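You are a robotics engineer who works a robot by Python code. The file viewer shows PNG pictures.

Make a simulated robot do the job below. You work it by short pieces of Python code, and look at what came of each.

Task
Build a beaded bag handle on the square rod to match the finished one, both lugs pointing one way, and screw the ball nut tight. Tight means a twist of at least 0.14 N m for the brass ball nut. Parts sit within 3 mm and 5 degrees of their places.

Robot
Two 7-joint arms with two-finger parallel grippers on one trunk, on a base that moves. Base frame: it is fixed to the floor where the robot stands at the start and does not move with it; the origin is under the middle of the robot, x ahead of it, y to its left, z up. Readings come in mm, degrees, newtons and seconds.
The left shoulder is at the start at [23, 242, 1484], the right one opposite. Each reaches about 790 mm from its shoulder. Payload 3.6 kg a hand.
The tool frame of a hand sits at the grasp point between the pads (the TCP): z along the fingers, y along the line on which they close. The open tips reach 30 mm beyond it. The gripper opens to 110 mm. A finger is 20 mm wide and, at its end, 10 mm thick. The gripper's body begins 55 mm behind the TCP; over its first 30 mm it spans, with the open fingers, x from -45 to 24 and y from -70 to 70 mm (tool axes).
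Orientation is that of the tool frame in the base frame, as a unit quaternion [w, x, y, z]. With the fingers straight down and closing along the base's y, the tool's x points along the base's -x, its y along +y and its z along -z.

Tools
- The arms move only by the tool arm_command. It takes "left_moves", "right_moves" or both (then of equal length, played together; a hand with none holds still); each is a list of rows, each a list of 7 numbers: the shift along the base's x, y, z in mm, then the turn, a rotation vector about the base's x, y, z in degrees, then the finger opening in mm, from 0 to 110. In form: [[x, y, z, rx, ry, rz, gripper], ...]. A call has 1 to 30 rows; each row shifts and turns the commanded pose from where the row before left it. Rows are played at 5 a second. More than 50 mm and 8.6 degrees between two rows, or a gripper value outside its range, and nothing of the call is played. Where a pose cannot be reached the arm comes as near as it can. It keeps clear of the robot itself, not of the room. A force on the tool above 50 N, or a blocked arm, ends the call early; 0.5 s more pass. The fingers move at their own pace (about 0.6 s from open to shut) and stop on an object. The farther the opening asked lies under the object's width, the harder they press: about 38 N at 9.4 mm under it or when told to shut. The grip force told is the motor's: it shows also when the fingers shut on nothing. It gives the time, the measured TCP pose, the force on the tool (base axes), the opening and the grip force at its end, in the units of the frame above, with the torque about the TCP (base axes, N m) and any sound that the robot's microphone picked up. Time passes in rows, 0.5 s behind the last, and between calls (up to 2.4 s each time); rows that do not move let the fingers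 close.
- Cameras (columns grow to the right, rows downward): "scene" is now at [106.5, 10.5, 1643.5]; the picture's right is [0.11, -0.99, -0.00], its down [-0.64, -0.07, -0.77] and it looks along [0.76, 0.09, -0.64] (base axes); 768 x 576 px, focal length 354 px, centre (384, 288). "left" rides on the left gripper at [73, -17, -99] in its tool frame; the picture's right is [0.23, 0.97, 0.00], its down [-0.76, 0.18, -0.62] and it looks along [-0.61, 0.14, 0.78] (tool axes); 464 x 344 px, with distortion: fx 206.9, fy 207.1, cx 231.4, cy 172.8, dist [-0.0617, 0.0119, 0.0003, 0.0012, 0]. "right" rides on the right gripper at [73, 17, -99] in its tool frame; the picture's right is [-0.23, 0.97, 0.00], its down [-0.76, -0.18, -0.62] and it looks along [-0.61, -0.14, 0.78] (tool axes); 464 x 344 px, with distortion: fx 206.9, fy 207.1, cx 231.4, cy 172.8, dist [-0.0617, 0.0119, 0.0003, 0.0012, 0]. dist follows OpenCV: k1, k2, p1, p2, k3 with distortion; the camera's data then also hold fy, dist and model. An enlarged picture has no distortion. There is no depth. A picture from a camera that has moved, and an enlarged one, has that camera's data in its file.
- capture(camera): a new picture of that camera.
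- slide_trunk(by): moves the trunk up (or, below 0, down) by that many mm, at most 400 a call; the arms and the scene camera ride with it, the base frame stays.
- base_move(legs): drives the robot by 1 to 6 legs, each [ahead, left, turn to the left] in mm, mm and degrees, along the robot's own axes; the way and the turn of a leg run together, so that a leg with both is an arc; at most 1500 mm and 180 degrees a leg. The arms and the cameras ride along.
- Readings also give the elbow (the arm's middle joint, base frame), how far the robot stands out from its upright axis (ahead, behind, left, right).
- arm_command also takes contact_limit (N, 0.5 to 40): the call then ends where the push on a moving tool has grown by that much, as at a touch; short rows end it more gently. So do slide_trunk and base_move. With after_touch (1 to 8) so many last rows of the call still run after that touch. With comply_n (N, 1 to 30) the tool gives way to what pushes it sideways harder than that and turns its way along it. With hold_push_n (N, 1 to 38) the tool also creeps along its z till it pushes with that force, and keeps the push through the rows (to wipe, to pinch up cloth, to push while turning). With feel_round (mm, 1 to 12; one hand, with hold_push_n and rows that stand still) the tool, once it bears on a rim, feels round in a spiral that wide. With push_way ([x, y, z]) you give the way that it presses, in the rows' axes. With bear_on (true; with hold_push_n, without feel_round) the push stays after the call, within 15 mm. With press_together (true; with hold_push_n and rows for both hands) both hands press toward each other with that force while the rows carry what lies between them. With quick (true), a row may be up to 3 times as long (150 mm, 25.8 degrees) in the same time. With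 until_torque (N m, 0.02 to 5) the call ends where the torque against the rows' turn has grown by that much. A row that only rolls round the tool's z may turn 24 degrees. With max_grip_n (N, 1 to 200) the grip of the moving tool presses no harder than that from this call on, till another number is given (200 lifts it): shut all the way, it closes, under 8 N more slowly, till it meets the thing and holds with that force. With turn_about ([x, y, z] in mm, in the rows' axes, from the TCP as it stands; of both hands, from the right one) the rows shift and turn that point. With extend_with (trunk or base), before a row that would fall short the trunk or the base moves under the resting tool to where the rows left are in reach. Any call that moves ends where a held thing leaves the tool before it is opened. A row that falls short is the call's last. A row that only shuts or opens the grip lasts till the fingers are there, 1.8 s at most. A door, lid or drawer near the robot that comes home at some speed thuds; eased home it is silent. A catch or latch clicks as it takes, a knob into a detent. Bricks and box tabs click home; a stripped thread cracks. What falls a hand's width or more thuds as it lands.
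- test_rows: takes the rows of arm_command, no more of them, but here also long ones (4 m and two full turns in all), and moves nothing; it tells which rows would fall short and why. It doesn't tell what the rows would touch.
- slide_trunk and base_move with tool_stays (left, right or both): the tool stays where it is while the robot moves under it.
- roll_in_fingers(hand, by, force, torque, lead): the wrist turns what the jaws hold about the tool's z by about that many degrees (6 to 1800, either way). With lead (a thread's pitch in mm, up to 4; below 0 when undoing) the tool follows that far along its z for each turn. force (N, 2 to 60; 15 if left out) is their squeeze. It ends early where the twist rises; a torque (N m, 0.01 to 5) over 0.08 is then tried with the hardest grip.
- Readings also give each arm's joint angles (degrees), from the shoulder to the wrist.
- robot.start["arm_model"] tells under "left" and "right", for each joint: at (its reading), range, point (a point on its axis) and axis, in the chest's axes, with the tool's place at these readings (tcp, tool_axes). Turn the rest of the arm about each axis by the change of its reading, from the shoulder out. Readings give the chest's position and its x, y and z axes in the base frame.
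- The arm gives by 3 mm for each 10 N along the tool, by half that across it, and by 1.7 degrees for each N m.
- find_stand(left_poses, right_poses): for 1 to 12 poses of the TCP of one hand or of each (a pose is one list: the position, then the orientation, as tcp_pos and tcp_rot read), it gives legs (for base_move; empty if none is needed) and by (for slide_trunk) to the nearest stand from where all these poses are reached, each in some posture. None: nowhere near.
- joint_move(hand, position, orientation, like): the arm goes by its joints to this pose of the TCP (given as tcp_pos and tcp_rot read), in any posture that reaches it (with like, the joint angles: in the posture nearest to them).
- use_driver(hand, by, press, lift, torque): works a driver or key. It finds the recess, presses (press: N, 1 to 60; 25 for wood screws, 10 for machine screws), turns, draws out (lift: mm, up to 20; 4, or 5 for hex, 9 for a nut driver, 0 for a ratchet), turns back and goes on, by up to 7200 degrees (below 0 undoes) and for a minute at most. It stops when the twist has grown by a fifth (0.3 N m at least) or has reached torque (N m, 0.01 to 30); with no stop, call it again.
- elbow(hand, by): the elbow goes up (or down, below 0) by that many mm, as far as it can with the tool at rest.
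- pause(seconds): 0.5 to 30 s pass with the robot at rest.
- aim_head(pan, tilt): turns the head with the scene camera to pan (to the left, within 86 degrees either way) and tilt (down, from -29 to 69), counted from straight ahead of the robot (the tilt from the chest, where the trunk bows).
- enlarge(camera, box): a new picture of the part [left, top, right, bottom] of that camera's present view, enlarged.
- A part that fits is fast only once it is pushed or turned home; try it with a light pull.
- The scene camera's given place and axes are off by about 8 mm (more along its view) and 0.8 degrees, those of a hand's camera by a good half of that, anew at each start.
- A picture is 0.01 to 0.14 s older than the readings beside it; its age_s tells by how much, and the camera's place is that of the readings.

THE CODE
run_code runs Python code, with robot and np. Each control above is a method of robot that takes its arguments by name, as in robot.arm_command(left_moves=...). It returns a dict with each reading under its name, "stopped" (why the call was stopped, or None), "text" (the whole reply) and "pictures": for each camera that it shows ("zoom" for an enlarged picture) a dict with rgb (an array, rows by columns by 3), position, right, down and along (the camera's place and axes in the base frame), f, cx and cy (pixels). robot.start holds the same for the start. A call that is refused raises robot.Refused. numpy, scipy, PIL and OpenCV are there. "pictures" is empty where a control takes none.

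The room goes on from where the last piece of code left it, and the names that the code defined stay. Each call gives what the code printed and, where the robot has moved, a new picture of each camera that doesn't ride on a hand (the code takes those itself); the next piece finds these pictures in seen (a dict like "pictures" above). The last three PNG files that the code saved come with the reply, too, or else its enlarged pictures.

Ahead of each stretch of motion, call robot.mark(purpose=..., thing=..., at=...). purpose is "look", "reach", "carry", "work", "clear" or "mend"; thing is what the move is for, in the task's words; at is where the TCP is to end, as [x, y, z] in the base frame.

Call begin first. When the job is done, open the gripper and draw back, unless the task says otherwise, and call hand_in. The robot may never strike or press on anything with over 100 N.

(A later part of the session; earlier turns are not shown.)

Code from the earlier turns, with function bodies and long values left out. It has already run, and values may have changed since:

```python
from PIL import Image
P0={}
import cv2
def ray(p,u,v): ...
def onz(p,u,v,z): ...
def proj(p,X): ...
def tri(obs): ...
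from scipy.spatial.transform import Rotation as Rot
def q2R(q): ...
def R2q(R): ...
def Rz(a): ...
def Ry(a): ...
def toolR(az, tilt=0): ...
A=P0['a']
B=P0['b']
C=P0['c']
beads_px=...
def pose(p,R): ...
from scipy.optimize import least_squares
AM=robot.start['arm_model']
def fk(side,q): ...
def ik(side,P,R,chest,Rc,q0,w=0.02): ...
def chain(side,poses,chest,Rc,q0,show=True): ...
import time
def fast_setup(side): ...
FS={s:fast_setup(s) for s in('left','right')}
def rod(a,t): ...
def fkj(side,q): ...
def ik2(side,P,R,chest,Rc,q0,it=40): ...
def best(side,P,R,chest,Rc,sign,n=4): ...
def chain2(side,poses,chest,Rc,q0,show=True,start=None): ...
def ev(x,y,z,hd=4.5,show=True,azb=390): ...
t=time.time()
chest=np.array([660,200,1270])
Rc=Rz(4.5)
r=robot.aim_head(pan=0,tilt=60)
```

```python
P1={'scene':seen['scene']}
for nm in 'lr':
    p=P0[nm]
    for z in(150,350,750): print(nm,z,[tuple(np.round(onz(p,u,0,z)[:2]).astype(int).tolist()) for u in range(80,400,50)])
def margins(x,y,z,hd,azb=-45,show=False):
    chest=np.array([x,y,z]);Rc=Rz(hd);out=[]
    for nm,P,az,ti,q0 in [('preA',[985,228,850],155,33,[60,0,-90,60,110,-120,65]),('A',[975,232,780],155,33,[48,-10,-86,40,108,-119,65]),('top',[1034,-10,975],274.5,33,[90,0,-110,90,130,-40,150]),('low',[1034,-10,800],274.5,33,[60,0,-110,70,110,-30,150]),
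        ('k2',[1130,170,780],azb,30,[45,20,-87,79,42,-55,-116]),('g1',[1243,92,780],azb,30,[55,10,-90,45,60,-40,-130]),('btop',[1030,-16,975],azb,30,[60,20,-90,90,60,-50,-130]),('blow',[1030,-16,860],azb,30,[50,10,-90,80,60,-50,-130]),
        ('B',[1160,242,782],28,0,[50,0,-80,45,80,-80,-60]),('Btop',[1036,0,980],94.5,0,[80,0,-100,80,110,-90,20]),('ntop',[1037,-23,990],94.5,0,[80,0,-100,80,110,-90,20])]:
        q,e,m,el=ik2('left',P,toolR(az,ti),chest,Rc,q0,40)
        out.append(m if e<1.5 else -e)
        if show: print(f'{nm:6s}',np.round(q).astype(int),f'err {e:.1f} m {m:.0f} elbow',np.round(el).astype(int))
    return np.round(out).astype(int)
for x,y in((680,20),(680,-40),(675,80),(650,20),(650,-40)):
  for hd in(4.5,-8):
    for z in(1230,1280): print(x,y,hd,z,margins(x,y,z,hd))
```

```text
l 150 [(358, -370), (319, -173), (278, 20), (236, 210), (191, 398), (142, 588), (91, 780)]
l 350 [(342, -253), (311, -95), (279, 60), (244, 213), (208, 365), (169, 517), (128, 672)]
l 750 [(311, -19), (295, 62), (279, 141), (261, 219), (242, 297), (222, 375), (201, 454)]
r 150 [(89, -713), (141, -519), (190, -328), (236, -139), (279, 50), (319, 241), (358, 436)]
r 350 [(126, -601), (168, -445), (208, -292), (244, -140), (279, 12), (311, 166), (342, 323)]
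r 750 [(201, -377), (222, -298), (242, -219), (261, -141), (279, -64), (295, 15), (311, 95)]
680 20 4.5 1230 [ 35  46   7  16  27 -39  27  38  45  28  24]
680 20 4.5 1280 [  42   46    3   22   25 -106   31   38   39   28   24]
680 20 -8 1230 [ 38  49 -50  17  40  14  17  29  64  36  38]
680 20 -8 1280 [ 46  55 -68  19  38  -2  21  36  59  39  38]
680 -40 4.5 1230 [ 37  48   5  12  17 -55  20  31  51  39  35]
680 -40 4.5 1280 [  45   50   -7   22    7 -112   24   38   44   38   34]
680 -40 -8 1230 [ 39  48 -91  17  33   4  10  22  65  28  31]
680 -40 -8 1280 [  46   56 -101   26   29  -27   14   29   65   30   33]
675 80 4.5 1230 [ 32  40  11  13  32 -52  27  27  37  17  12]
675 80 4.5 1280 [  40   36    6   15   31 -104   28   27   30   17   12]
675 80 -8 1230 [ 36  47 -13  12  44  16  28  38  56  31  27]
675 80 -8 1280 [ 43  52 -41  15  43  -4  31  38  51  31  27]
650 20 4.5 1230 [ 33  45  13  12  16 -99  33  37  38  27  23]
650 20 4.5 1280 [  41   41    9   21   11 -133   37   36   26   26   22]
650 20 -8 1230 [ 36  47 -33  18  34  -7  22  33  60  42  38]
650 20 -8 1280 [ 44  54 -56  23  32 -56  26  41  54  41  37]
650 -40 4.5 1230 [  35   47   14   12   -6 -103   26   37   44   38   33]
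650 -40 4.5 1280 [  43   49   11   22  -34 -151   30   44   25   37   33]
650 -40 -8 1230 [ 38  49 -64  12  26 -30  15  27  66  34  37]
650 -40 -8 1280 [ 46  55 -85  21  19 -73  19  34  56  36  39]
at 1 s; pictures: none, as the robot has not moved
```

```python
for x,y in((680,60),(678,100),(676,130),(660,100)):
  for hd in(1,-3):
    for z in(1200,1230): print(x,y,hd,z,margins(x,y,z,hd,azb=-32))
margins(678,100,1220,0,azb=-32,show=True)
```

```text
680 60 1 1200 [30 41  9 12 48 31 29 31 48 25 20]
680 60 1 1230 [34 46  6 14 51 26 31 31 46 25 20]
680 60 -3 1200 [31 42  5 12 44 37 27 35 55 29 25]
680 60 -3 1230 [35 46  3 14 49 34 28 35 52 29 25]
678 100 1 1200 [28 39 12  9 51 25 23 24 43 17 13]
678 100 1 1230 [33 42  9 11 49 21 23 24 40 17 13]
678 100 -3 1200 [29 40  8  9 47 32 27 28 49 22 18]
678 100 -3 1230 [34 45  5 11 52 29 27 27 46 22 17]
676 130 1 1200 [27 39  9  7 46 18 18 19 38 11  7]
676 130 1 1230 [32 37 10  8 44 12 18 19 36 11  7]
676 130 -3 1200 [28 39 10  7 50 26 21 22 44 16 12]
676 130 -3 1230 [33 42  7  9 49 22 22 22 42 16 11]
660 100 1 1200 [27 39 10 11 50 21 24 24 40 17 12]
660 100 1 1230 [32 40 11 12 48  8 24 24 37 17 12]
660 100 -3 1200 [28 39 10 10 51 29 27 28 46 22 17]
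660 100 -3 1230 [33 44  7 12 53 23 28 27 44 21 17]
preA   [  70   22 -102   91  133 -115   84] err 0.0 m 31 elbow [ 976  435 1112]
A      [  58   21  -97   82  121 -115   79] err 0.0 m 43 elbow [ 951  426 1056]
top    [ 119   -8 -138  103  144   -6  158] err 0.0 m 9 elbow [ 975  277 1352]
low    [ 13 -13 -33  83  51 -96 158] err 0.0 m 10 elbow [789 257 933]
k2     [  52   28  -90   91   49  -59 -117] err 0.0 m 51 elbow [ 926  463 1043]
g1     [  60    1  -92   45   68  -46 -144] err 0.0 m 24 elbow [ 968  321 1063]
btop   [  75    1  -92  107   77 -101  -74] err 0.0 m 24 elbow [ 999  320 1136]
blow   [ 50   2 -88  97  53 -96 -90] err 0.0 m 25 elbow [ 937  323 1019]
B      [ 53  20 -73  66  85 -94 -79] err 0.0 m 43 elbow [ 944  420 1043]
Btop   [  83   -5  -91   84  117 -107   38] err 0.0 m 18 elbow [1004  287 1181]
ntop   [  83   -9  -90   79  118 -109   38] err 0.0 m 14 elbow [ 999  264 1185]
at 1 s; pictures: none, as the robot has not moved
```

```python
def wrap(a): return (np.array(a)+180)%360-180
def family(side,P,R,chest,Rc,q3s=range(-140,21,20)):
    rg=FS[side][5];Pc=Rc.T@(np.array(P,float)-chest);Rt=Rc.T@R;rows=[]
    for q3 in q3s:
        row=[]
        for sg in(-1,1):
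            got=None
            for q5,q7 in((90,0),(-90,0),(90,150),(-90,150),(0,-100),(170,-100)):
                q=np.array([50,10,q3,80,q5,sg*90,q7],float);idx=[0,1,3,4,5,6]
                for k in range(40):
                    p,r,J,ps=fkj(side,q);e=np.r_[Pc-p,3*np.degrees(Rot.from_matrix(Rt@r.T).as_rotvec())]
                    if np.linalg.norm(e)<.1:break
                    Jx=J[:,idx];dq=np.linalg.solve(Jx.T@Jx+.02*np.eye(6),Jx.T@e);n=np.abs(dq).max()
                    q[idx]+=dq*min(1,25/n)
                q=wrap(q)
                if np.linalg.norm(e)<.5 and np.sign(q[5])==sg and q[3]>0 and abs(q[1])<90: got=q;break
            row.append('none' if got is None else f'{np.round(got).astype(int)} m{np.min(np.minimum(got-rg[:,0],rg[:,1]-got)):4.0f}')
        print('   ',row)
chest=np.array([668,80,1230]);Rc=Rz(0)
for nm,P,az,ti in[('A',[975,232,780],155,33),('top',[1034,-10,975],274.5,33),('low',[1034,-10,800],274.5,33),('k2',[1130,170,780],-32,30),('btop',[1030,-16,975],-32,30)]:
    print(nm);family('left',P,toolR(az,ti),chest,Rc)
```

```text
A
    ['[  82    9 -140   80  139  -75   53] m   7', '[  82    9 -140   80  -84   75 -170] m   2']
    ['[  71   18 -120   80  127  -93   64] m  27', '[  71   18 -120   80 -109   93 -171] m   1']
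    ['[  59   22 -100   80  120 -111   73] m  44', '[  59   22 -100   80 -132  111 -179] m  -7']
    ['[  46   22  -80   80  117 -130   81] m  34', '[  46   22  -80   80 -158  130  167] m   5']
    ['[  34   18  -60   80  118 -154   93] m  10', '[ 34  18 -60  80 167 154 142] m  -3']
    ['none', 'none']
    ['none', 'none']
    ['none', 'none']
    ['[  16  -34   20   80    3 -147   21] m -11', '[ 16 -34  20  80  63 147  82] m -11']
top
    ['[ 118   -5 -140  103  148   -6  150] m   7', '[ 118   -5 -140  103  -35    6  -33] m   7']
    ['[ 101    9 -120  103   98  -32 -163] m   9', '[ 101    9 -120  103  -98   32    0] m  27']
    ['[  83   15 -100  103   93  -55 -160] m  12', '[  83   15 -100  103 -117   55  -10] m  38']
    ['[  65   15  -80  103   90  -77 -160] m  12', '[  65   15  -80  103 -134   77  -23] m  30']
    ['[  47    9  -60  103   87  -99 -161] m  11', '[  47    9  -60  103 -154   99  -42] m  10']
    ['[  31   -5  -40  103   82 -125 -163] m   9', '[ 31  -5 -40 103 175 125 -71] m -11']
    ['[  16  -29  -20  103   68 -147 -176] m  -6', '[  16  -29  -20  103  130  147 -114] m  -6']
    ['[  10  -56    0  103   29 -138  147] m -33', '[  10  -56    0  103  103  138 -139] m -33']
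    ['[  16  -72   20  103    2 -122  121] m -49', '[  16  -72   20  103   97  122 -143] m -49']
low
    ['[  85   -4 -140   82   78   -9 -160] m   7', '[  85   -4 -140   82 -107    9   16] m   7']
    ['[  72    6 -120   82   80  -28 -172] m   0', '[  72    6 -120   82 -114   28   -6] m  27']
    ['[  58   11 -100   82   77  -46 -178] m  -6', '[  58   11 -100   82 -127   46  -21] m  34']
    ['[ 44  11 -80  82  73 -61 177] m  -5', '[  44   11  -80   82 -140   61  -36] m  24']
    ['[ 30   6 -60  82  67 -76 170] m   2', '[  30    6  -60   82 -156   76  -53] m   8']
    ['[ 18  -4 -40  82  58 -90 161] m  11', '[  18   -4  -40   82 -175   90  -72] m -11']
    ['[   9  -20  -20   82   45 -100  147] m   3', '[  9 -20 -20  82 163 100 -94] m   1']
    ['[   6  -37    0   82   27 -102  129] m -14', '[   6  -37    0   82  144  102 -114] m -14']
    ['[  9 -51  20  82  11 -98 112] m -28', '[   9  -51   20   82  131   98 -128] m -28']
k2
    ['[  83   16 -140   88   37  -31  -79] m   7', '[  83   16 -140   88 -159   31   85] m   5']
    ['[  72   25 -120   88   46  -41 -101] m  27', '[  72   25 -120   88 -155   41   58] m   9']
    ['[  59   29 -100   88   49  -51 -116] m  47', '[  59   29 -100   88 -158   51   38] m   6']
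    ['[  45   29  -80   88   49  -59 -128] m  44', '[  45   29  -80   88 -163   59   21] m   1']
    ['[  32   25  -60   88   47  -68 -139] m  33', '[  32   25  -60   88 -170   68    4] m  -6']
    ['[  20   16  -40   88   43  -76 -152] m  20', '[  20   16  -40   88 -180   76  -15] m -16']
    ['[  12    1  -20   88   35  -82 -169] m   3', '[ 12   1 -20  88 168  82 -36] m  -4']
    ['[  8 -17   0  88  24 -84 171] m   1', '[  8 -17   0  88 155  84 -58] m   6']
    ['[ 12 -33  20  88  12 -82 151] m -10', '[ 12 -33  20  88 145  82 -76] m -10']
btop
    ['[ 130  -25 -140  108   67  -27  -49] m  -2', '[ 130  -25 -140  108 -127   27  117] m  -2']
    ['[ 105   -4 -120  108   77  -63  -67] m  19', '[ 105   -4 -120  108 -137   63   79] m  19']
    ['[  82    4 -100  108   76  -90  -74] m  27', '[  82    4 -100  108 -157   90   53] m   7']
    ['[  60    4  -80  108   72 -112  -82] m  27', '[ 60   4 -80 108 179 112  25] m -15']
    ['[  37   -4  -60  108   62 -129  -96] m  19', '[ 37  -4 -60 108 148 129  -9] m  16']
    ['[  11  -25  -40  108   30 -129 -132] m  -2', '[ 11 -25 -40 108 117 129 -44] m  -2']
    ['none', 'none']
    ['none', 'none']
    ['none', 'none']
at 1 s; pictures: none, as the robot has not moved
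```

```python
def margins(x,y,z,hd,azb=-35,show=False):
    chest=np.array([x,y,z]);Rc=Rz(hd);out=[]
    for nm,P,az,ti,q0 in [('preA',[995,222,850],-25,-24,[60,0,-90,60,110,-110,-110]),('A',[1000,222,780],-25,-24,[48,-10,-86,40,108,-119,-110]),('top',[1034,15,975],94.5,-24,[65,-13,-82,71,90,-86,16]),('low',[1034,15,800],94.5,-24,[60,0,-90,70,80,-60,16]),
        ('k2',[1130,170,780],azb,30,[45,20,-87,79,42,-55,-116]),('g1',[1243,92,780],azb,30,[55,10,-90,45,60,-40,-130]),('btop',[1030,-16,975],azb,30,[60,20,-90,90,60,-50,-130]),('blow',[1030,-16,860],azb,30,[50,10,-90,80,60,-50,-130]),
        ('B',[1160,242,782],28,0,[50,0,-80,45,80,-80,-60]),('Btop',[1036,0,980],94.5,0,[80,0,-100,80,110,-90,20]),('ntop',[1037,-23,990],94.5,0,[80,0,-100,80,110,-90,20])]:
        q,e,m,el=ik2('left',P,toolR(az,ti),chest,Rc,q0,40)
        out.append(m if e<1.5 else -e)
        if show: print(f'{nm:6s}',np.round(q).astype(int),f'err {e:.1f} m {m:.0f} elbow',np.round(el).astype(int))
    return np.round(out).astype(int)
for x,y in((660,30),(660,70),(640,50)):
  for hd in(0,-5):
    for z in(1220,1250): print(x,y,hd,z,margins(x,y,z,hd))
margins(660,50,1235,-5,show=True)
F={}
for nm,box in(('f1',[115,100,195,180]),('f2',[290,135,370,215])):
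    F[nm]=robot.enlarge(camera='left',box=box)['pictures']['zoom']
    print({k:v for k,v in F[nm].items() if k!='rgb'},F[nm]['rgb'].shape)
```

```text
660 30 0 1220 [43 51 36 42 43 13 28 38 48 31 27]
660 30 0 1250 [48 52 37 41 43  3 30 38 45 31 27]
660 30 -5 1220 [42 53 31 48 47 24 24 34 56 37 33]
660 30 -5 1250 [46 55 32 46 47 17 26 38 53 37 32]
660 70 0 1220 [42 48 40 35 46 14 31 31 44 24 19]
660 70 0 1250 [47 46 39 34 46 -5 31 31 40 23 19]
660 70 -5 1220 [43 53 36 41 51 25 31 36 52 29 25]
660 70 -5 1250 [48 52 37 39 50 18 32 35 49 29 25]
640 50 0 1220 [42 49 42 37 41 -6 35 34 42 27 22]
640 50 0 1250 [ 46  46  42  36  40 -51  35  34  38  26  22]
640 50 -5 1220 [42 52 37 43 46 14 31 39 51 33 28]
640 50 -5 1250 [47 53 39 41 46  4 32 39 47 32 28]
preA   [  63   38  -93   99  118 -112 -100] err 0.0 m 45 elbow [ 947  438 1113]
A      [  50   33  -86   87  107 -110 -108] err 0.0 m 54 elbow [ 927  417 1061]
top    [ 66  26 -78 110  95 -88  26] err 0.0 m 34 elbow [ 979  376 1120]
low    [ 42  21 -75  91  73 -74   4] err 0.0 m 44 elbow [ 913  355 1015]
k2     [  54   39  -95   91   49  -47 -123] err 0.0 m 49 elbow [ 924  445 1080]
g1     [  60   14  -94   51   73  -40 -150] err 0.0 m 22 elbow [ 972  313 1080]
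btop   [ 70  17 -90 116  73 -99 -80] err 0.0 m 28 elbow [ 994  325 1132]
blow   [ 48  16 -85 105  51 -91 -95] err 0.0 m 39 elbow [ 935  327 1031]
B      [ 49  30 -68  67  85 -91 -85] err 0.0 m 53 elbow [ 933  400 1057]
Btop   [  82   10  -93   95  115 -105   38] err 0.0 m 33 elbow [1011  288 1191]
ntop   [  83    6  -92   91  117 -106   38] err 0.0 m 29 elbow [1010  265 1197]
{'position': array([ 278.6,  225.8, 1170. ]), 'right': array([-0.23,  0.97,  0.  ]), 'down': array([0.76, 0.18, 0.62]), 'along': array([ 0.61,  0.14, -0.78]), 'f': 876.4, 'cx': 563.1, 'cy': 316.9, 'age_s': 0.126} (348, 464, 3)
{'position': array([ 278.6,  225.8, 1170. ]), 'right': array([-0.23,  0.97,  0.  ]), 'down': array([0.76, 0.18, 0.62]), 'along': array([ 0.61,  0.14, -0.78]), 'f': 876.4, 'cx': -194.2, 'cy': 164.4, 'age_s': 0.126} (348, 464, 3)
at 1 s; pictures: 020_zoom.png, 021_zoom.png
```

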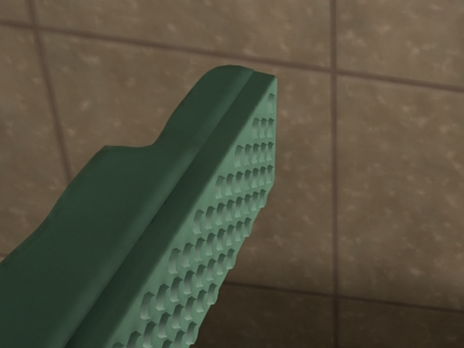

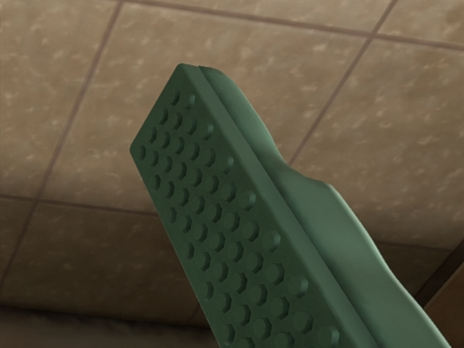

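```python
st=robot.start
Rt=q2R(st['left_tcp_rot']);pt=np.array(st['left_tcp_pos'])
for nm,sy,px in(('f1',-1,[(277,75),(274,183)]),('f2',1,[(180,64),(130,150)])):
    for x,u in zip((10,-10),px): print(nm,x,proj(F[nm],pt+Rt@np.array([x,sy*55.2,30])),u)
robot.mark(purpose='reach',thing='the work table with the rod and beads',at=[1025,275,1072])
r=robot.base_move(legs=[[655,85,-4]])
print(r['text'])
```

```text
f1 10 [212.57  71.92] (277, 75)
f1 -10 [214.24 183.94] (274, 183)
f2 10 [122.31  60.5 ] (180, 64)
f2 -10 [ 73.91 151.11] (130, 150)
clock: 8.3
left_tcp_pos: [1027.7, 279.5, 1070.7]
left_tcp_rot: [-0.001, 0.035, 0.999, -0.001]
left_force: [-0.1, 0.5, -0.6]
left_moment: [0.02, 0.01, -0.03]
left_grip_width: 110.4
left_gripper_force: 0.0
left_joint angles: [5.0, -1.9, 1.5, 108.6, 58.8, -149.1, 58.8]
left_elbow: [750.8, 289.0, 1173.8]
right_tcp_pos: [999.7, -120.8, 1071.4]
right_tcp_rot: [0.0, 0.033, 0.999, -0.001]
right_force: [0.6, -0.5, 0.0]
right_moment: [0.04, 0.01, -0.02]
right_grip_width: 110.0
right_gripper_force: 0.1
right_joint angles: [43.3, 37.5, -73.3, 106.8, 84.4, -105.2, 97.9]
right_elbow: [838.6, -356.0, 1295.8]
trunk travel left (down, up): [-597.0, 166.0]
robot x, y, heading: [659.5, 62.4, -3.9]
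stands out: [412.0, 315.0, 312.0, 478.0]
chest position: [662.7, 62.4, 1484.1]
chest axes: [[0.9976, -0.0693, -0.0083], [0.0693, 0.9976, -0.0002], [0.0083, -0.0004, 1.0]]
head pan, tilt: [-0.1, 59.9]
at 8 s; pictures: scene
```

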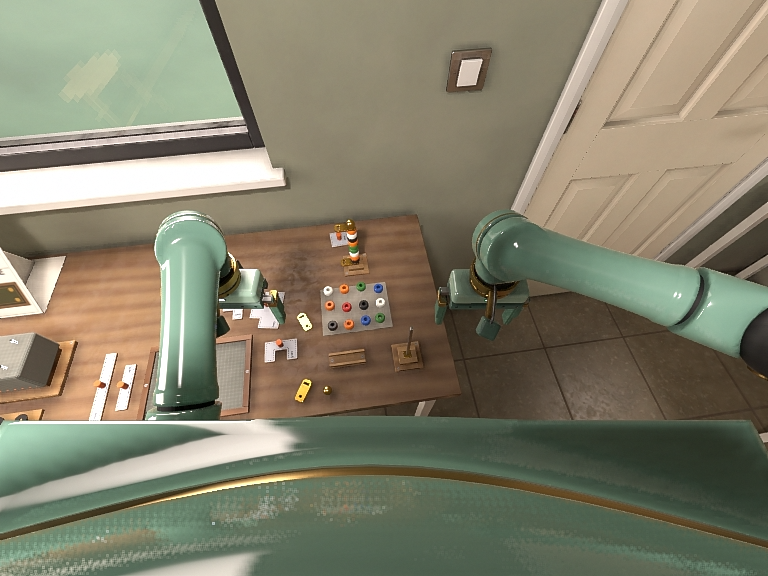

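```python
def state():
    r=robot.capture(camera='scene'); return r
def snap(cam,box=None):
    r=robot.capture(camera=cam) if box is None else robot.enlarge(camera=cam,box=box)
    p=dict(r['pictures'][cam if box is None else 'zoom']); p['cam']=cam
    p['tcp']=np.array(LAST['left_tcp_pos']);p['tR']=q2R(LAST['left_tcp_rot']);p['chest']=np.array(LAST['chest position']);p['cax']=np.array(LAST['chest axes'])
    return p
LAST=r
print(robot.capture(camera='left').keys())
P2={}
P2['a']=snap('scene',[270,335,370,410]);P2['b']=snap('scene',[360,310,460,385]);P2['c']=snap('scene',[292,272,398,352]);P2['d']=snap('scene',[305,210,405,285])
for n in 'abc':
    Image.fromarray(P2[n]['rgb']).save(f'p2{n}.png'); print({k:v for k,v in P2[n].items() if k in('position','f','cx','cy','along')})
```

```text
dict_keys(['stopped', 'text', 'taken', 'pictures'])
{'position': array([ 745.5,   56.5, 1614.3]), 'along': array([ 0.5 , -0.04, -0.87]), 'f': 2721.2, 'cx': 875.5, 'cy': -361.0}
{'position': array([ 745.5,   56.5, 1614.3]), 'along': array([ 0.5 , -0.04, -0.87]), 'f': 2721.2, 'cx': 184.3, 'cy': -169.0}
{'position': array([ 745.5,   56.5, 1614.3]), 'along': array([ 0.5 , -0.04, -0.87]), 'f': 2551.1, 'cx': 664.8, 'cy': 115.2}
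at 8 s; pictures: p2a.png, p2b.png, p2c.png
```

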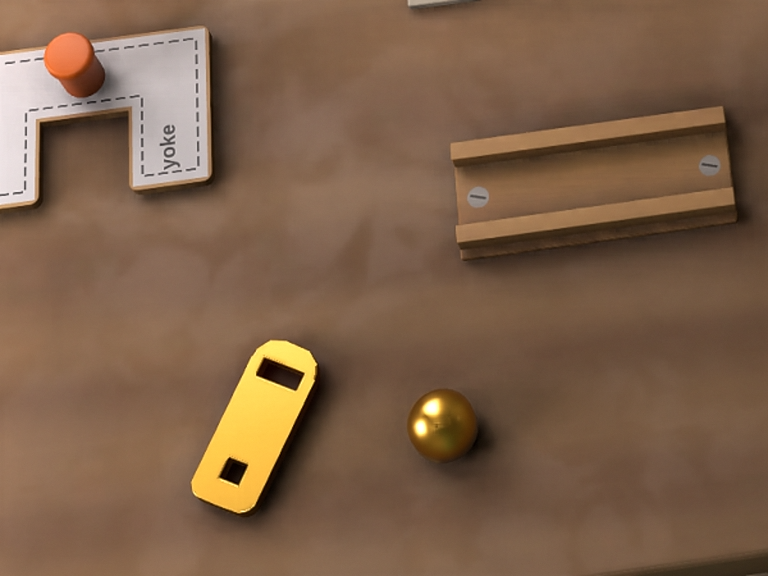

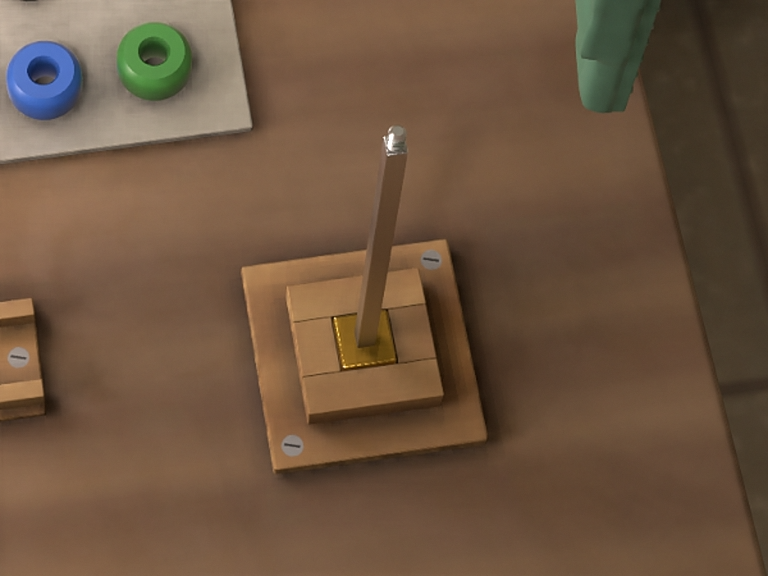

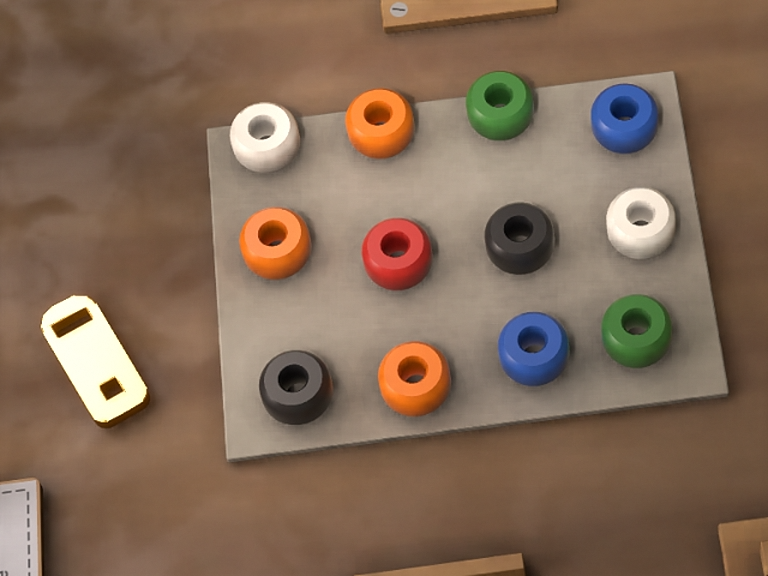

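```python
A2,B2,C2=P2['a'],P2['b'],P2['c']
pairs={
'Ahole':[(A,243,498),(A2,233,471)],'Aslot':[(A,299,441),(A2,281,374)],'nut':[(A,440,490),(A2,443,425)],
'Bhole':[(A,363,153),(C2,111,389)],'Bslot':[(A,335,103),(C2,71,322)],
's_ch1':[(A,502,352),(A2,478,197)],'s_ch2':[(A,719,358),(A2,709,165)],
's_b1':[(B,297,501),(B2,292,446)],'s_b2':[(B,448,398),(B2,431,260)],'s_m1':[(C,361,60),(C2,399,9)],
'tip':[(B,408,57),(B2,396,133)],'sq':[(B,407,80),(B2,395,147)],'head':[(B,376,425),(B2,365,339)],
'mat1':[(C,125,366),(C2,226,458)],'mat2':[(C,638,376),(C2,728,393)],'mat3':[(C,629,137),(C2,674,71)],'mat4':[(C,153,126),(C2,207,128)]}
b2px=dict(w1=(263,126),o1=(378,112),g1=(499,95),b1=(625,108),o2=(273,233),r=(396,244),k1=(519,228),w2=(641,213),k2=(293,377),o3=(413,369),b2=(533,339),g2=(637,321))
for k in b2px: pairs[k]=[(C,*beads_px[k]),(C2,*b2px[k])]
X0={}
for k,v in pairs.items():
    X0[k],e=tri(v);print(k,X0[k],e)
P2['l']=snap('left');P2['r']=snap('right')
Image.fromarray(np.hstack([P2['l']['rgb'],P2['r']['rgb']])).resize((1856,688),Image.LANCZOS).save('g3.png')
```

```text
Ahole [957.23 239.88 759.53] [0.1, 0.1]
Aslot [986.36 226.39 759.1 ] [0.08, 0.08]
nut [966.19 174.99 761.8 ] [0.21, 0.21]
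Bhole [1138.38  230.82  759.03] [0.26, 0.26]
Bslot [1166.86  246.6   758.33] [0.42, 0.42]
s_ch1 [1040.46  164.97  756.53] [0.28, 0.28]
s_ch2 [1046.     89.5   756.55] [0.31, 0.31]
s_b1 [1009.09    2.77  759.63] [0.32, 0.32]
s_b2 [1069.12  -49.1   758.79] [0.29, 0.29]
s_m1 [1296.05  123.02  757.86] [0.4, 0.4]
tip [1039.6   -22.09  934.43] [0.16, 0.16]
sq [1039.54  -22.46  925.05] [0.17, 0.17]
head [1039.23  -23.2   770.67] [0.26, 0.26]
mat1 [1111.21  189.23  752.35] [0.62, 0.62]
mat2 [1122.34    6.26  756.08] [0.33, 0.33]
mat3 [1260.74   16.04  756.16] [0.35, 0.35]
mat4 [1248.35  198.63  755.02] [0.32, 0.32]
w1 [1238.    174.92  771.65] [0.03, 0.03]
o1 [1241.04  130.84  771.77] [0.34, 0.34]
g1 [1245.05   84.6   772.26] [0.19, 0.19]
b1 [1235.68   36.93  772.65] [0.08, 0.08]
o2 [1191.26  170.43  772.62] [0.29, 0.29]
r [1183.13  125.06  773.26] [0.14, 0.14]
k1 [1187.04   79.35  772.43] [0.19, 0.19]
w2 [1190.31   33.83  772.1 ] [0.05, 0.05]
k2 [1132.17  162.85  772.85] [0.29, 0.29]
o3 [1132.44  119.88  772.51] [0.16, 0.16]
b2 [1141.25   76.19  772.59] [0.17, 0.17]
g2 [1145.92   38.12  772.34] [0.14, 0.14]
at 8 s; pictures: g3.png
```

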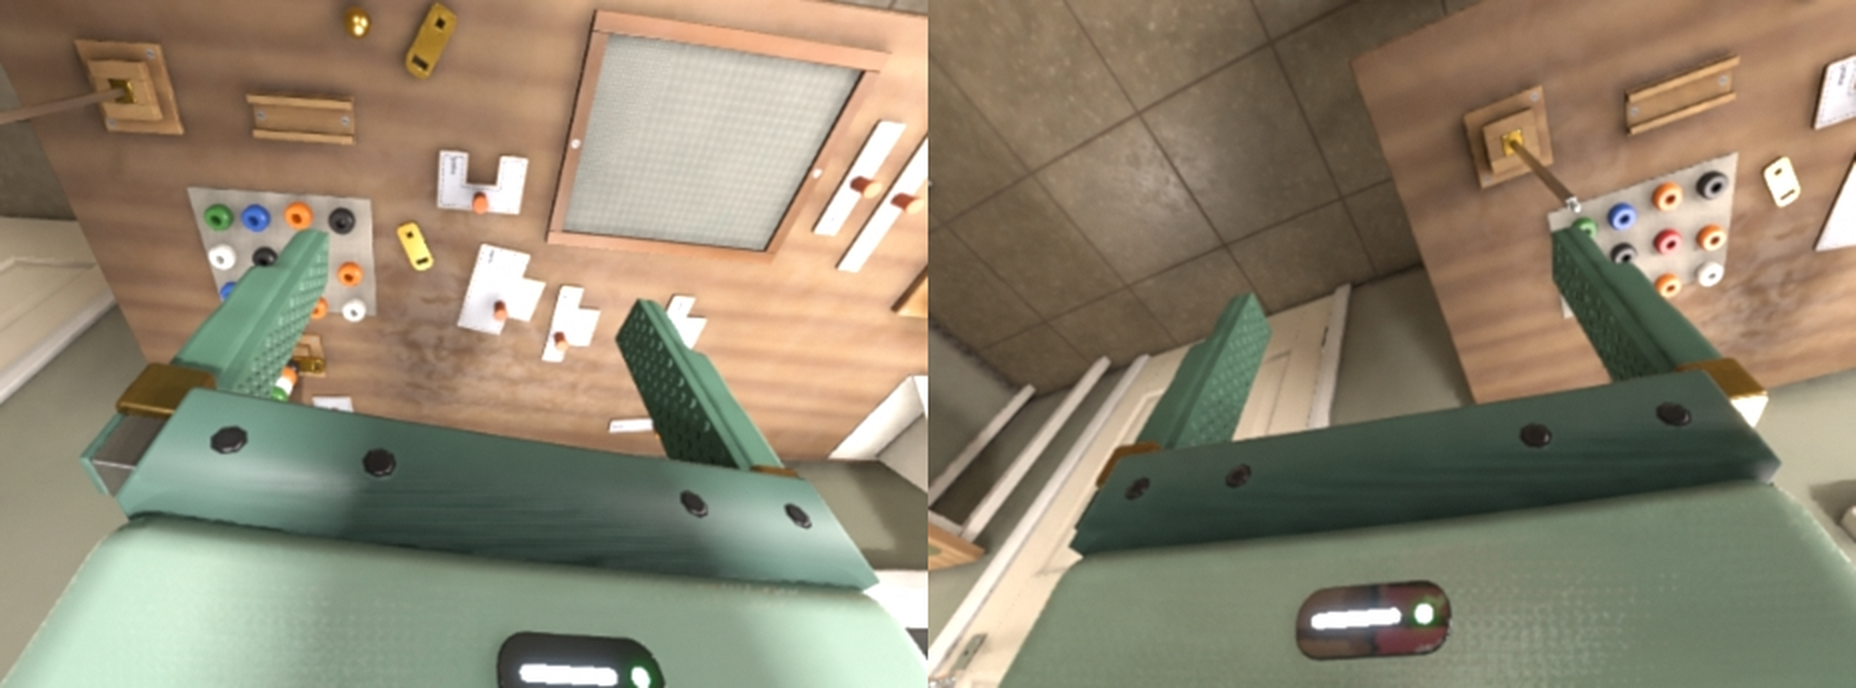

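```python
from scipy import ndimage as ndi
from PIL import ImageDraw
DEL={'scene':np.zeros(6),'left':np.zeros(6),'right':np.zeros(6)}  # t(mm, cam axes), rot(deg, cam axes)
def orth(M):
    U,s,Vt=np.linalg.svd(M);return U@Vt
def campose(p,d=None,e=None):
    if 'Rfix' in p and d is None: return p['Rfix'],p['ofix']
    d=DEL[p.get('cam','scene')] if d is None else d
    R=orth(np.array([p['right'],p['down'],p['along']]).T);o=np.array(p['position'],float)
    return R@Rot.from_rotvec(np.radians(d[3:])).as_matrix(), o+R@d[:3]
def cproj(p,X,pose=None):
    R,o=campose(p) if pose is None else pose
    c=(np.asarray(X,float)-o)@R;x=c[...,0]/c[...,2];y=c[...,1]/c[...,2]
    if p.get('dist') is not None:
        k1,k2,p1,p2,k3=p['dist'];r2=x*x+y*y;f=1+k1*r2+k2*r2*r2
        x,y=x*f+2*p1*x*y+p2*(r2+2*x*x),y*f+p1*(r2+2*y*y)+2*p2*x*y
    return np.stack([p['cx']+p['f']*x,p['cy']+p.get('fy',p['f'])*y],-1)
def npix(p,u,v):
    if p.get('dist') is not None:
        K=np.array([[p['f'],0,p['cx']],[0,p.get('fy',p['f']),p['cy']],[0,0,1.]])
        return cv2.undistortPoints(np.array([[[u,v]]],float),K,np.array(p['dist'],float))[0,0]
    return np.array([(u-p['cx'])/p['f'],(v-p['cy'])/p['f']])
def cray(p,u,v,pose=None):
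    R,o=campose(p) if pose is None else pose
    x,y=npix(p,u,v);d=R@np.array([x,y,1]);return o,d/np.linalg.norm(d)
def conz(p,u,v,z,pose=None):
    o,d=cray(p,u,v,pose);return o+d*(z-o[2])/d[2]
def ortho(p,X,half,res=0.1,pose=None):
    # top view, picture up = +x, picture left = +y
    g=np.arange(-half,half+res/2,res);J,I=np.meshgrid(g,g)
    W=np.stack([X[0]-I,X[1]-J,np.full_like(I,X[2])],-1);uv=cproj(p,W,pose).astype(np.float32)
    return cv2.remap(p['rgb'],uv[...,0],uv[...,1],cv2.INTER_CUBIC)
def zoom_at(cam,X,half_mm,base=None):
    base=base or snap(cam);u,v=cproj(base,X);R,o=campose(base);H,W=base['rgb'].shape[:2]
    dep=(np.array(X)-o)@R[:,2]
    if dep<20 or not(3<u<W-3 and 3<v<H-3): return None
    h=max(half_mm*base['f']/dep,H/12);w=h*W/H
    u=np.clip(u,w,W-w);v=np.clip(v,h,H-h)
    return snap(cam,[float(u-w),float(v-h),float(u+w),float(v+h)])
def blob(p,X,rad,flat,search=0.3,n=72):
    # centre of a disc (flat) or of a ball-like outline; returns pixel centre, inlier rms(px), inlier share, edge points
    R,o=campose(p);X=np.array(X,float);img=cv2.GaussianBlur(cv2.cvtColor(p['rgb'],cv2.COLOR_RGB2LAB).astype(np.float32),(0,0),0.8)
    img[...,1:]*=2
    d=(X-o)/np.linalg.norm(X-o)
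    e1=np.array([1.,0,0]) if flat else np.cross(d,[0,0,1])/np.linalg.norm(np.cross(d,[0,0,1]));e2=np.array([0,1.,0]) if flat else np.cross(d,e1)
    th=np.arange(n)*2*np.pi/n;U=np.cos(th)[:,None]*e1+np.sin(th)[:,None]*e2
    def samp(Xc,rs):
        uv=cproj(p,Xc+U[:,None,:]*rs[None,:,None]).astype(np.float32)
        return cv2.remap(img,uv[...,0],uv[...,1],cv2.INTER_LINEAR,borderMode=cv2.BORDER_REPLICATE)
    bestv=-1;Xb=X
    for stp,rg in((rad*.12,search),(rad*.04,rad*.16)):
        Xc=Xb;g=np.arange(-rg,rg+1e-6,stp);bestv=-1
        for a in g:
            for b in g:
                s=samp(Xc+a*e1+b*e2,rad*np.array([1-stp/rad-.03,1+stp/rad+.03]));v=np.sqrt(np.linalg.norm(s[:,0]-s[:,1],axis=1)).mean()
                if v>bestv:bestv=v;Xb=Xc+a*e1+b*e2
    rs=np.linspace(rad*.8,rad*1.2,61);s=samp(Xb,rs);g=np.linalg.norm(s[:,4:]-s[:,:-4],axis=2);rr=rs[2:-2][g.argmax(1)]
    M=np.c_[np.cos(th),np.sin(th),np.ones(n),np.cos(2*th)] if not flat else np.c_[np.cos(th),np.sin(th),np.ones(n)]
    w=np.ones(n);c=np.zeros(M.shape[1]);c[2]=np.median(rr)
    for it in range(12):
        res=rr-M@c;w=1/(1+(res/(rad*.02+.05))**2)**2;c=np.linalg.lstsq(M*np.sqrt(w)[:,None],rr*np.sqrt(w),rcond=None)[0]
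    Xc=Xb+c[0]*e1+c[1]*e2
    return cproj(p,Xc),c[2],float((np.abs(res)<rad*.035+.05).mean()),cproj(p,Xb+U*rr[:,None]),c
def tile(p,uv,pts,lab,S=150):
    h=max(np.abs(pts-uv).max()*1.6,10);k=S/2/h
    M=np.array([[k,0,S/2-k*uv[0]],[0,k,S/2-k*uv[1]]]);t=cv2.warpAffine(p['rgb'],M,(S,S),flags=cv2.INTER_CUBIC)
    for q in pts[::2]: cv2.circle(t,tuple(np.round((q-uv)*k+S/2).astype(int).tolist()),1,(0,255,255),-1)
    cv2.putText(t,lab,(2,12),0,.42,(255,255,0),1);return t
def sheet(ts,fn,cols=10):
    while len(ts)%cols: ts.append(np.zeros_like(ts[0]))
    Image.fromarray(np.vstack([np.hstack(ts[i:i+cols]) for i in range(0,len(ts),cols)])).save(fn)
LM={k:X0[k]-[0,0,8.3] for k in b2px};RAD={k:(12.2,False) for k in b2px}
for k in('s_ch1','s_ch2','s_b1','s_b2','s_m1'): LM[k]=X0[k].copy();RAD[k]=(3.5,True)
LM['nut']=X0['nut'].copy();RAD['nut']=(11.3,False)
OBS=[];VIEWS={}
def measure(vname,cam,keys=None,search=3,pics=None,minq=.55):
    base=snap(cam) if pics is None else pics[0];VIEWS[vname]=base;ts=[]
    for k in keys or LM:
        if pics is None: p=zoom_at(cam,LM[k],RAD[k][0]+search+4,base)
        else:
            p=None
            for c in pics:
                u,v=cproj(c,LM[k]);H,W=c['rgb'].shape[:2];m=RAD[k][0]*c['f']/np.linalg.norm(LM[k]-c['position'])*1.1
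                if m<u<W-m and m<v<H-m:p=c;break
        if p is None: continue
        uv,r_,q,pts,c=blob(p,LM[k],*RAD[k],search=search)
        ok=q>=minq and abs(r_/RAD[k][0]-1)<.1
        ts.append(tile(p,uv,pts,f'{vname} {k} {r_:.1f} {q:.1f}'+('' if ok else ' X')))
        if ok: OBS.append((vname,k,npix(p,*uv)))
    return ts
ts=measure('s0','scene',pics=[P0['c'],P0['a'],P0['b']],search=2)+measure('s2','scene',search=2)
sheet(ts,'m1.png')
ts=measure('l2','left',search=12)+measure('r2','right',search=12)
sheet(ts,'m2.png')
```

```text
at 8 s; pictures: m1.png, m2.png
```

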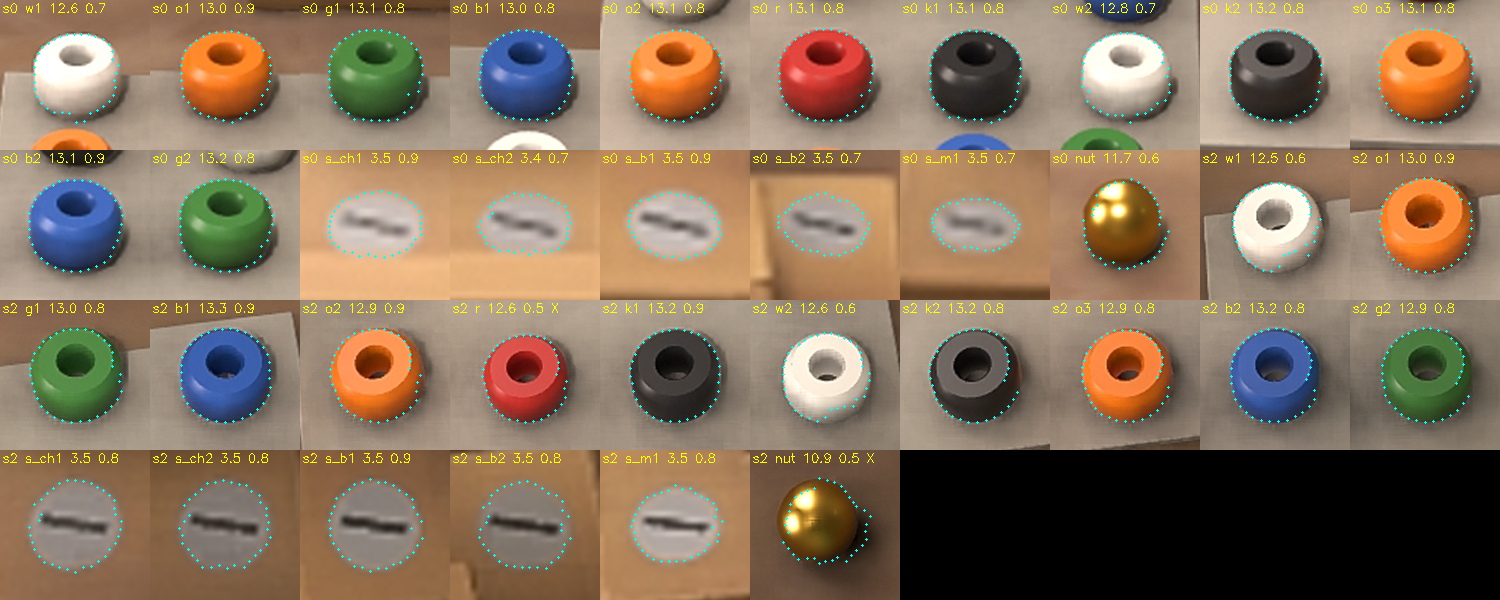

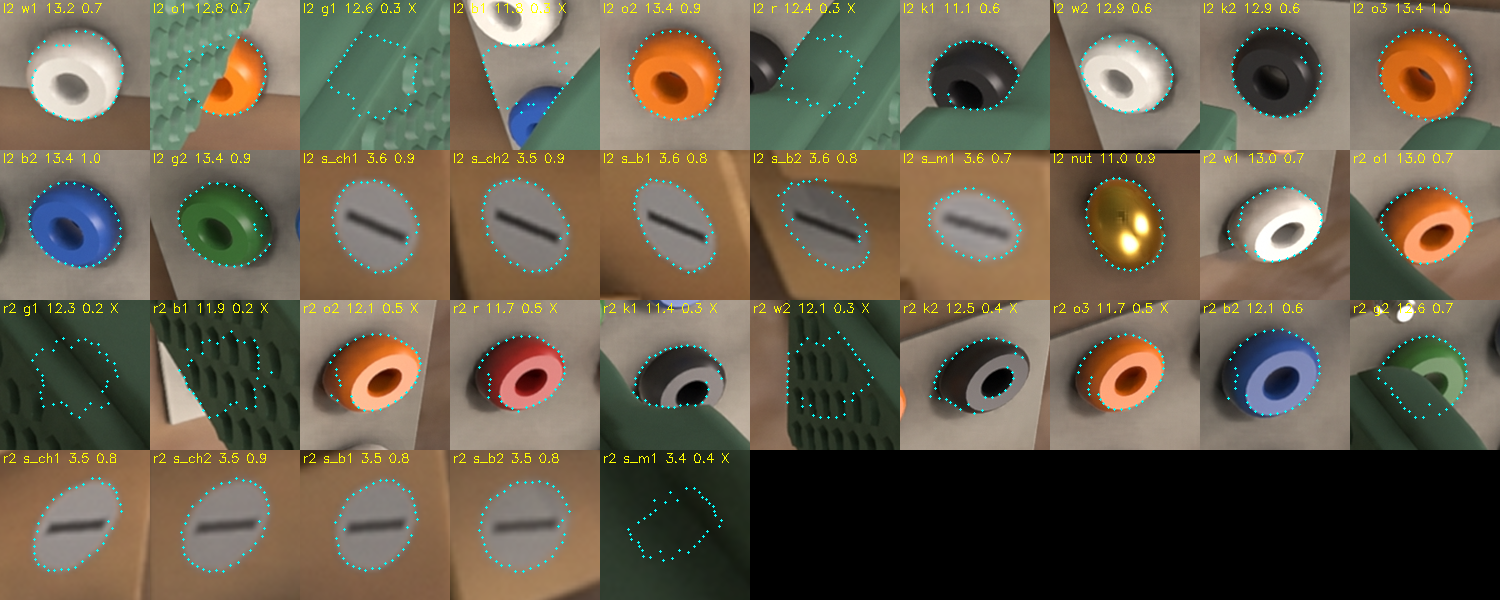

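```python
OBS=[o for o in OBS if o[1].startswith('s_') or (o[1]=='nut' and o[0]=='l2')]
for k in b2px: LM[k]=X0[k].copy();RAD[k]=(5.2,True)
beadk=list(b2px)
ts=measure('s0','scene',keys=beadk,pics=[P0['c']],search=1.5,minq=.5)+measure('s2','scene',keys=beadk,search=1.5,minq=.5)
FING=[]
for nm,sy,px in(('f1',-1,[(277,75),(274,183)]),('f2',1,[(180,64),(130,150)])):
    for x,u in zip((10,-10),px): FING.append((np.array([x,sy*55.1,30.]),npix(F[nm],*u)))
CT=np.array([73,-17,-99.]);
# nominal left camera in tool frame, from the given readings
_p=P0['l'];_R=q2R(st['left_tcp_rot']);print(_R.T@(np.array(_p['position'])-st['left_tcp_pos']),_R.T@np.array([_p['right'],_p['down'],_p['along']]).T)
_p=P2['l'];print(_p['tR'].T@(np.array(_p['position'])-_p['tcp']));print(np.round(_p['tR'].T@np.array([_p['right'],_p['down'],_p['along']]).T,4).tolist())
CAMR=orth(_p['tR'].T@np.array([_p['right'],_p['down'],_p['along']]).T+_R.T@np.array([P0['l']['right'],P0['l']['down'],P0['l']['along']]).T)
CAMT=(_p['tR'].T@(np.array(_p['position'])-_p['tcp'])+_R.T@(np.array(P0['l']['position'])-st['left_tcp_pos']))/2
VD={};PAIRS=[]
def vpose(v,dl,e):
    p=VIEWS[v];R=orth(np.array([p['right'],p['down'],p['along']]).T);o=np.array(p['position'],float)
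    R2=R@Rot.from_rotvec(np.radians(dl[3:])).as_matrix();o2=o+R@dl[:3]
    Re=Rot.from_rotvec(np.radians(e[3:])).as_matrix();c=p['tcp'] if p.get('cam')=='left' else o
    return Re@R2,c+Re@(o2-c)+e[:3]
def BA(show=True):
    vs=sorted({o[0] for o in OBS});ks=sorted({o[1] for o in OBS});cams=['scene','left','right']
    grp={v:([i for i,o in enumerate(OBS) if o[0]==v]) for v in vs}
    idx={v:np.array([ks.index(OBS[i][1]) for i in grp[v]]) for v in vs};mm={v:np.array([OBS[i][2] for i in grp[v]]) for v in vs}
    x0=np.r_[np.concatenate([DEL[c] for c in cams]),np.concatenate([VD.get(v,np.zeros(6)) for v in vs]),np.concatenate([LM[k] for k in ks])]
    sg={'scene':np.array([5,5,8,.6,.6,.6]),'left':np.array([5,5,5,.4,.4,.4]),'right':np.array([5,5,5,.4,.4,.4])}
    wk=np.array([1. if k.startswith('s_') else .5 for k in ks])
    def un(x): return {c:x[6*i:6*i+6] for i,c in enumerate(cams)},{v:x[18+6*i:24+6*i] for i,v in enumerate(vs)},x[18+6*len(vs):].reshape(-1,3)
    def f(x,det=False):
        D,E,L=un(x);out=[];dd={}
        for v in vs:
            cam=VIEWS[v].get('cam','scene');R,o=vpose(v,D[cam],E[v]);c=(L[idx[v]]-o)@R
            r=(c[:,:2]/c[:,2:]-mm[v])*c[:,2:];dd[v]=r
            s=0.06+c[:,2:]*0.00012;r=r/s*wk[idx[v]][:,None];out.append((np.sign(r)*np.sqrt(2*2.25*(np.sqrt(1+r*r/2.25)-1))).ravel())
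            out.append(E[v]/(np.array([.5,.5,.5,.13,.13,.13])*(3 if v in('s0',) else 1)))
        for c in cams: out.append(D[c]/sg[c])
        R=CAMR@Rot.from_rotvec(np.radians(D['left'][3:])).as_matrix();o=CAMT+CAMR@D['left'][:3];fr=[]
        for X,m in FING:
            c=(X-o)@R;fr.append((c[:2]/c[2]-m)*c[2])
        out.append(np.ravel(fr)/.4)
        bz=[L[i,2] for i,k in enumerate(ks) if k in beadk];out.append((np.array(bz)-np.mean(bz))/.1)
        for a,b in(('s_ch1','s_ch2'),('s_b1','s_b2'),('s_b1','s_m1')): out.append([(L[ks.index(a),2]-L[ks.index(b),2])/.1])
        if det: return dd,np.array(fr)
        return np.concatenate(out)
    s=least_squares(f,x0,max_nfev=30);D,E,L=un(s.x);DEL.update(D);VD.update(E)
    for k,l in zip(ks,L):LM[k]=l.copy()
    dd,fr=f(s.x,True);cov=np.linalg.inv(s.jac.T@s.jac);sd=np.sqrt(np.diag(cov))
    if show:
        for i,c in enumerate(cams):print(c,D[c],'sd',sd[6*i:6*i+6])
        for v in vs:print(v,len(dd[v]),'rms %.2f max %.2f'%(np.sqrt((dd[v]**2).mean()),np.abs(dd[v]).max()),E[v])
        print('finger res',fr.ravel());print('s_b1',LM['s_b1'],'sd',sd[18+6*len(vs):].reshape(-1,3)[ks.index('s_b1')],'k2',LM['k2'])
BA()
ts+=measure('l2','left',keys=['w1','o2','w2','k2','o3','b2','g2'],search=3,minq=.5)+measure('r2','right',keys=['w1','o1','o2','r','k2','o3','b2'],search=3,minq=.5)
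sheet(ts,'m1.png');BA()
```

```text
[ 74.5  -15.4  -98.15] [[ 0.23 -0.76 -0.6 ]
 [ 0.97  0.18  0.14]
 [-0.   -0.62  0.78]]
[ 74.84 -16.37 -98.22]
[[0.2282, -0.7609, -0.6075], [0.9736, 0.1786, 0.1422], [0.0003, -0.6239, 0.7814]]
scene [ 2.05  1.79 -6.35  0.1  -0.1  -0.  ] sd [2.95 3.21 2.7  0.24 0.23 0.18]
left [-8.84 -0.43  0.51 -0.04 -0.22  0.  ] sd [0.66 0.55 0.53 0.2  0.22 0.15]
right [-2.39 -0.08 -6.17  0.02 -0.06 -0.31] sd [1.88 2.66 1.88 0.29 0.23 0.19]
l2 6 rms 0.01 max 0.01 [ 0.06  0.03 -0.07  0.01  0.   -0.01]
r2 4 rms 0.01 max 0.03 [-0.04 -0.01  0.05 -0.02  0.01  0.02]
s0 17 rms 0.04 max 0.10 [ 0.29 -0.06 -0.31  0.02 -0.08  0.02]
s2 17 rms 0.02 max 0.06 [-0.05 -0.01  0.06  0.    0.    0.  ]
finger res [ 0.02 -0.28 -0.02  0.35  0.22 -0.46 -0.29  0.37]
s_b1 [1005.83    2.78  765.64] sd [1.42 1.27 2.16] k2 [1127.98  162.92  779.12]
scene [ 1.89  1.9  -6.5   0.12 -0.09  0.01] sd [2.82 2.69 2.53 0.21 0.22 0.18]
left [-8.89 -0.51  0.51 -0.07 -0.21  0.01] sd [0.6  0.5  0.53 0.17 0.19 0.14]
right [-2.44  0.01 -6.05  0.01 -0.04 -0.31] sd [1.64 1.76 1.48 0.19 0.19 0.18]
l2 12 rms 0.04 max 0.12 [ 0.06  0.02 -0.07  0.01 -0.   -0.01]
r2 11 rms 0.03 max 0.05 [-0.04 -0.01  0.05 -0.02  0.01  0.02]
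s0 17 rms 0.06 max 0.23 [ 0.3  -0.05 -0.29  0.03 -0.07  0.02]
s2 17 rms 0.04 max 0.09 [-0.05 -0.01  0.05  0.    0.    0.  ]
finger res [ 0.02 -0.27 -0.02  0.35  0.23 -0.45 -0.29  0.37]
s_b1 [1006.02    2.87  765.49] sd [1.27 1.21 1.9 ] k2 [1128.28  163.08  779.04]
at 8 s; pictures: m1.png
```

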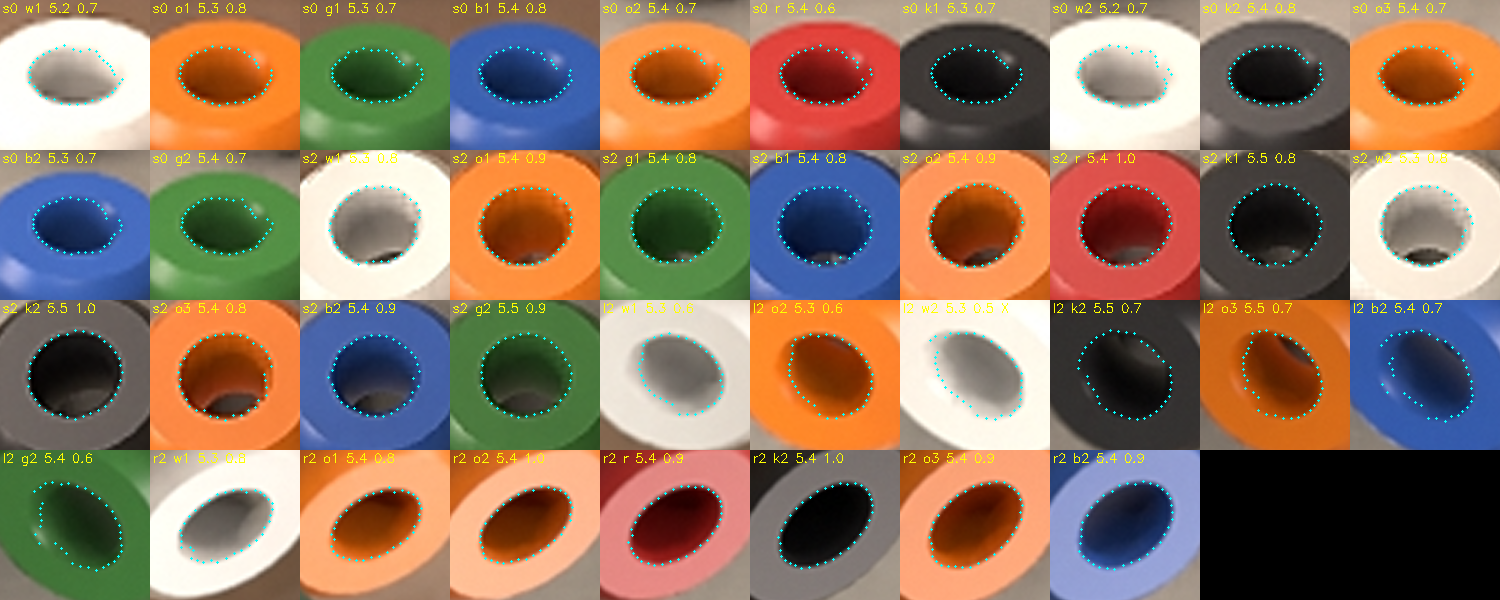

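```python
def fixpose(p,v):
    p['Rfix'],p['ofix']=vpose(v,DEL[VIEWS[v].get('cam','scene')],VD.get(v,np.zeros(6)));return p
def ctri(obs):
    A_=np.zeros((3,3));b=np.zeros(3);Rr=[]
    for p,u,v in obs:
        o,d=cray(p,u,v);M=np.eye(3)-np.outer(d,d);A_+=M;b+=M@o;Rr.append((o,M))
    X=np.linalg.solve(A_,b);return X,[round(float(np.linalg.norm(M@(X-o))),2) for o,M in Rr]
for n in 'abcd': fixpose(P0[n],'s0');fixpose(P2[n],'s2')
X1={}
for k,v in pairs.items():
    if k not in beadk: X1[k],e=ctri(v);print(k,X1[k],e)
def grid(img,half,res,step=5,lab=None):
    img=img.copy();n=img.shape[0];c=(n-1)/2
    for g in np.arange(-(half//step)*step,half+.01,step):
        i=int(round(c+g/res))
        for h in np.arange(-(half//step)*step,half+.01,step):
            j=int(round(c+h/res));cv2.drawMarker(img,(j,i),(0,255,255) if (g or h) else (255,0,0),cv2.MARKER_CROSS,5,1)
    if lab: cv2.putText(img,lab,(3,14),0,.5,(255,255,0),1)
    return img
ims=[]
for nm,X in(('A',(X1['Ahole']+X1['Aslot'])/2),('B',(X1['Bhole']+X1['Bslot'])/2)):
    for cam,v in(('scene','s2'),('left','l2')):
        p=fixpose(zoom_at(cam,X,34),v);P2[nm+cam]=p
        ims.append(grid(ortho(p,X,35,.1),35,.1,lab=f'{nm} {cam} {np.round(X,1)}'))
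Image.fromarray(np.vstack([np.hstack(ims[:2]),np.hstack(ims[2:])])).save('o1.png')
pr=fixpose(zoom_at('right',X1['tip'],10),'r2');ps=fixpose(zoom_at('scene',X1['tip'],10),'s2');P2['tipr']=pr;P2['tips']=ps
print(cproj(pr,X1['tip']),cproj(pr,X1['sq']),pr['f'],np.linalg.norm(X1['tip']-pr['position']))
Image.fromarray(pr['rgb']).resize((928,696),Image.BICUBIC).save('o2.png')
```

```text
Ahole [953.79 239.78 765.34] [0.13, 0.13]
Aslot [982.9  226.32 765.02] [0.16, 0.16]
nut [962.76 174.91 767.61] [0.01, 0.01]
Bhole [1134.74  230.87  765.54] [0.05, 0.05]
Bslot [1163.17  246.66  764.96] [0.1, 0.1]
s_ch1 [1036.97  164.96  762.63] [0.03, 0.03]
s_ch2 [1042.52   89.53  762.65] [0.05, 0.05]
s_b1 [1005.67    2.82  765.55] [0.09, 0.09]
s_b2 [1065.63  -48.94  764.94] [0.04, 0.04]
s_m1 [1292.01  123.26  765.09] [0.04, 0.04]
tip [1035.84  -22.28  940.15] [0.05, 0.05]
sq [1035.79  -22.64  930.79] [0.03, 0.03]
head [1035.76  -23.11  776.68] [0.02, 0.02]
mat1 [1107.63  189.28  758.75] [0.33, 0.33]
mat2 [1118.74    6.44  762.48] [0.06, 0.06]
mat3 [1256.78   16.37  763.22] [0.03, 0.03]
mat4 [1244.48  198.77  762.02] [0.03, 0.03]
[227.42 178.06] [209.46 162.14] 1176.1 265.5426346177271
at 8 s; pictures: o1.png, o2.png
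```

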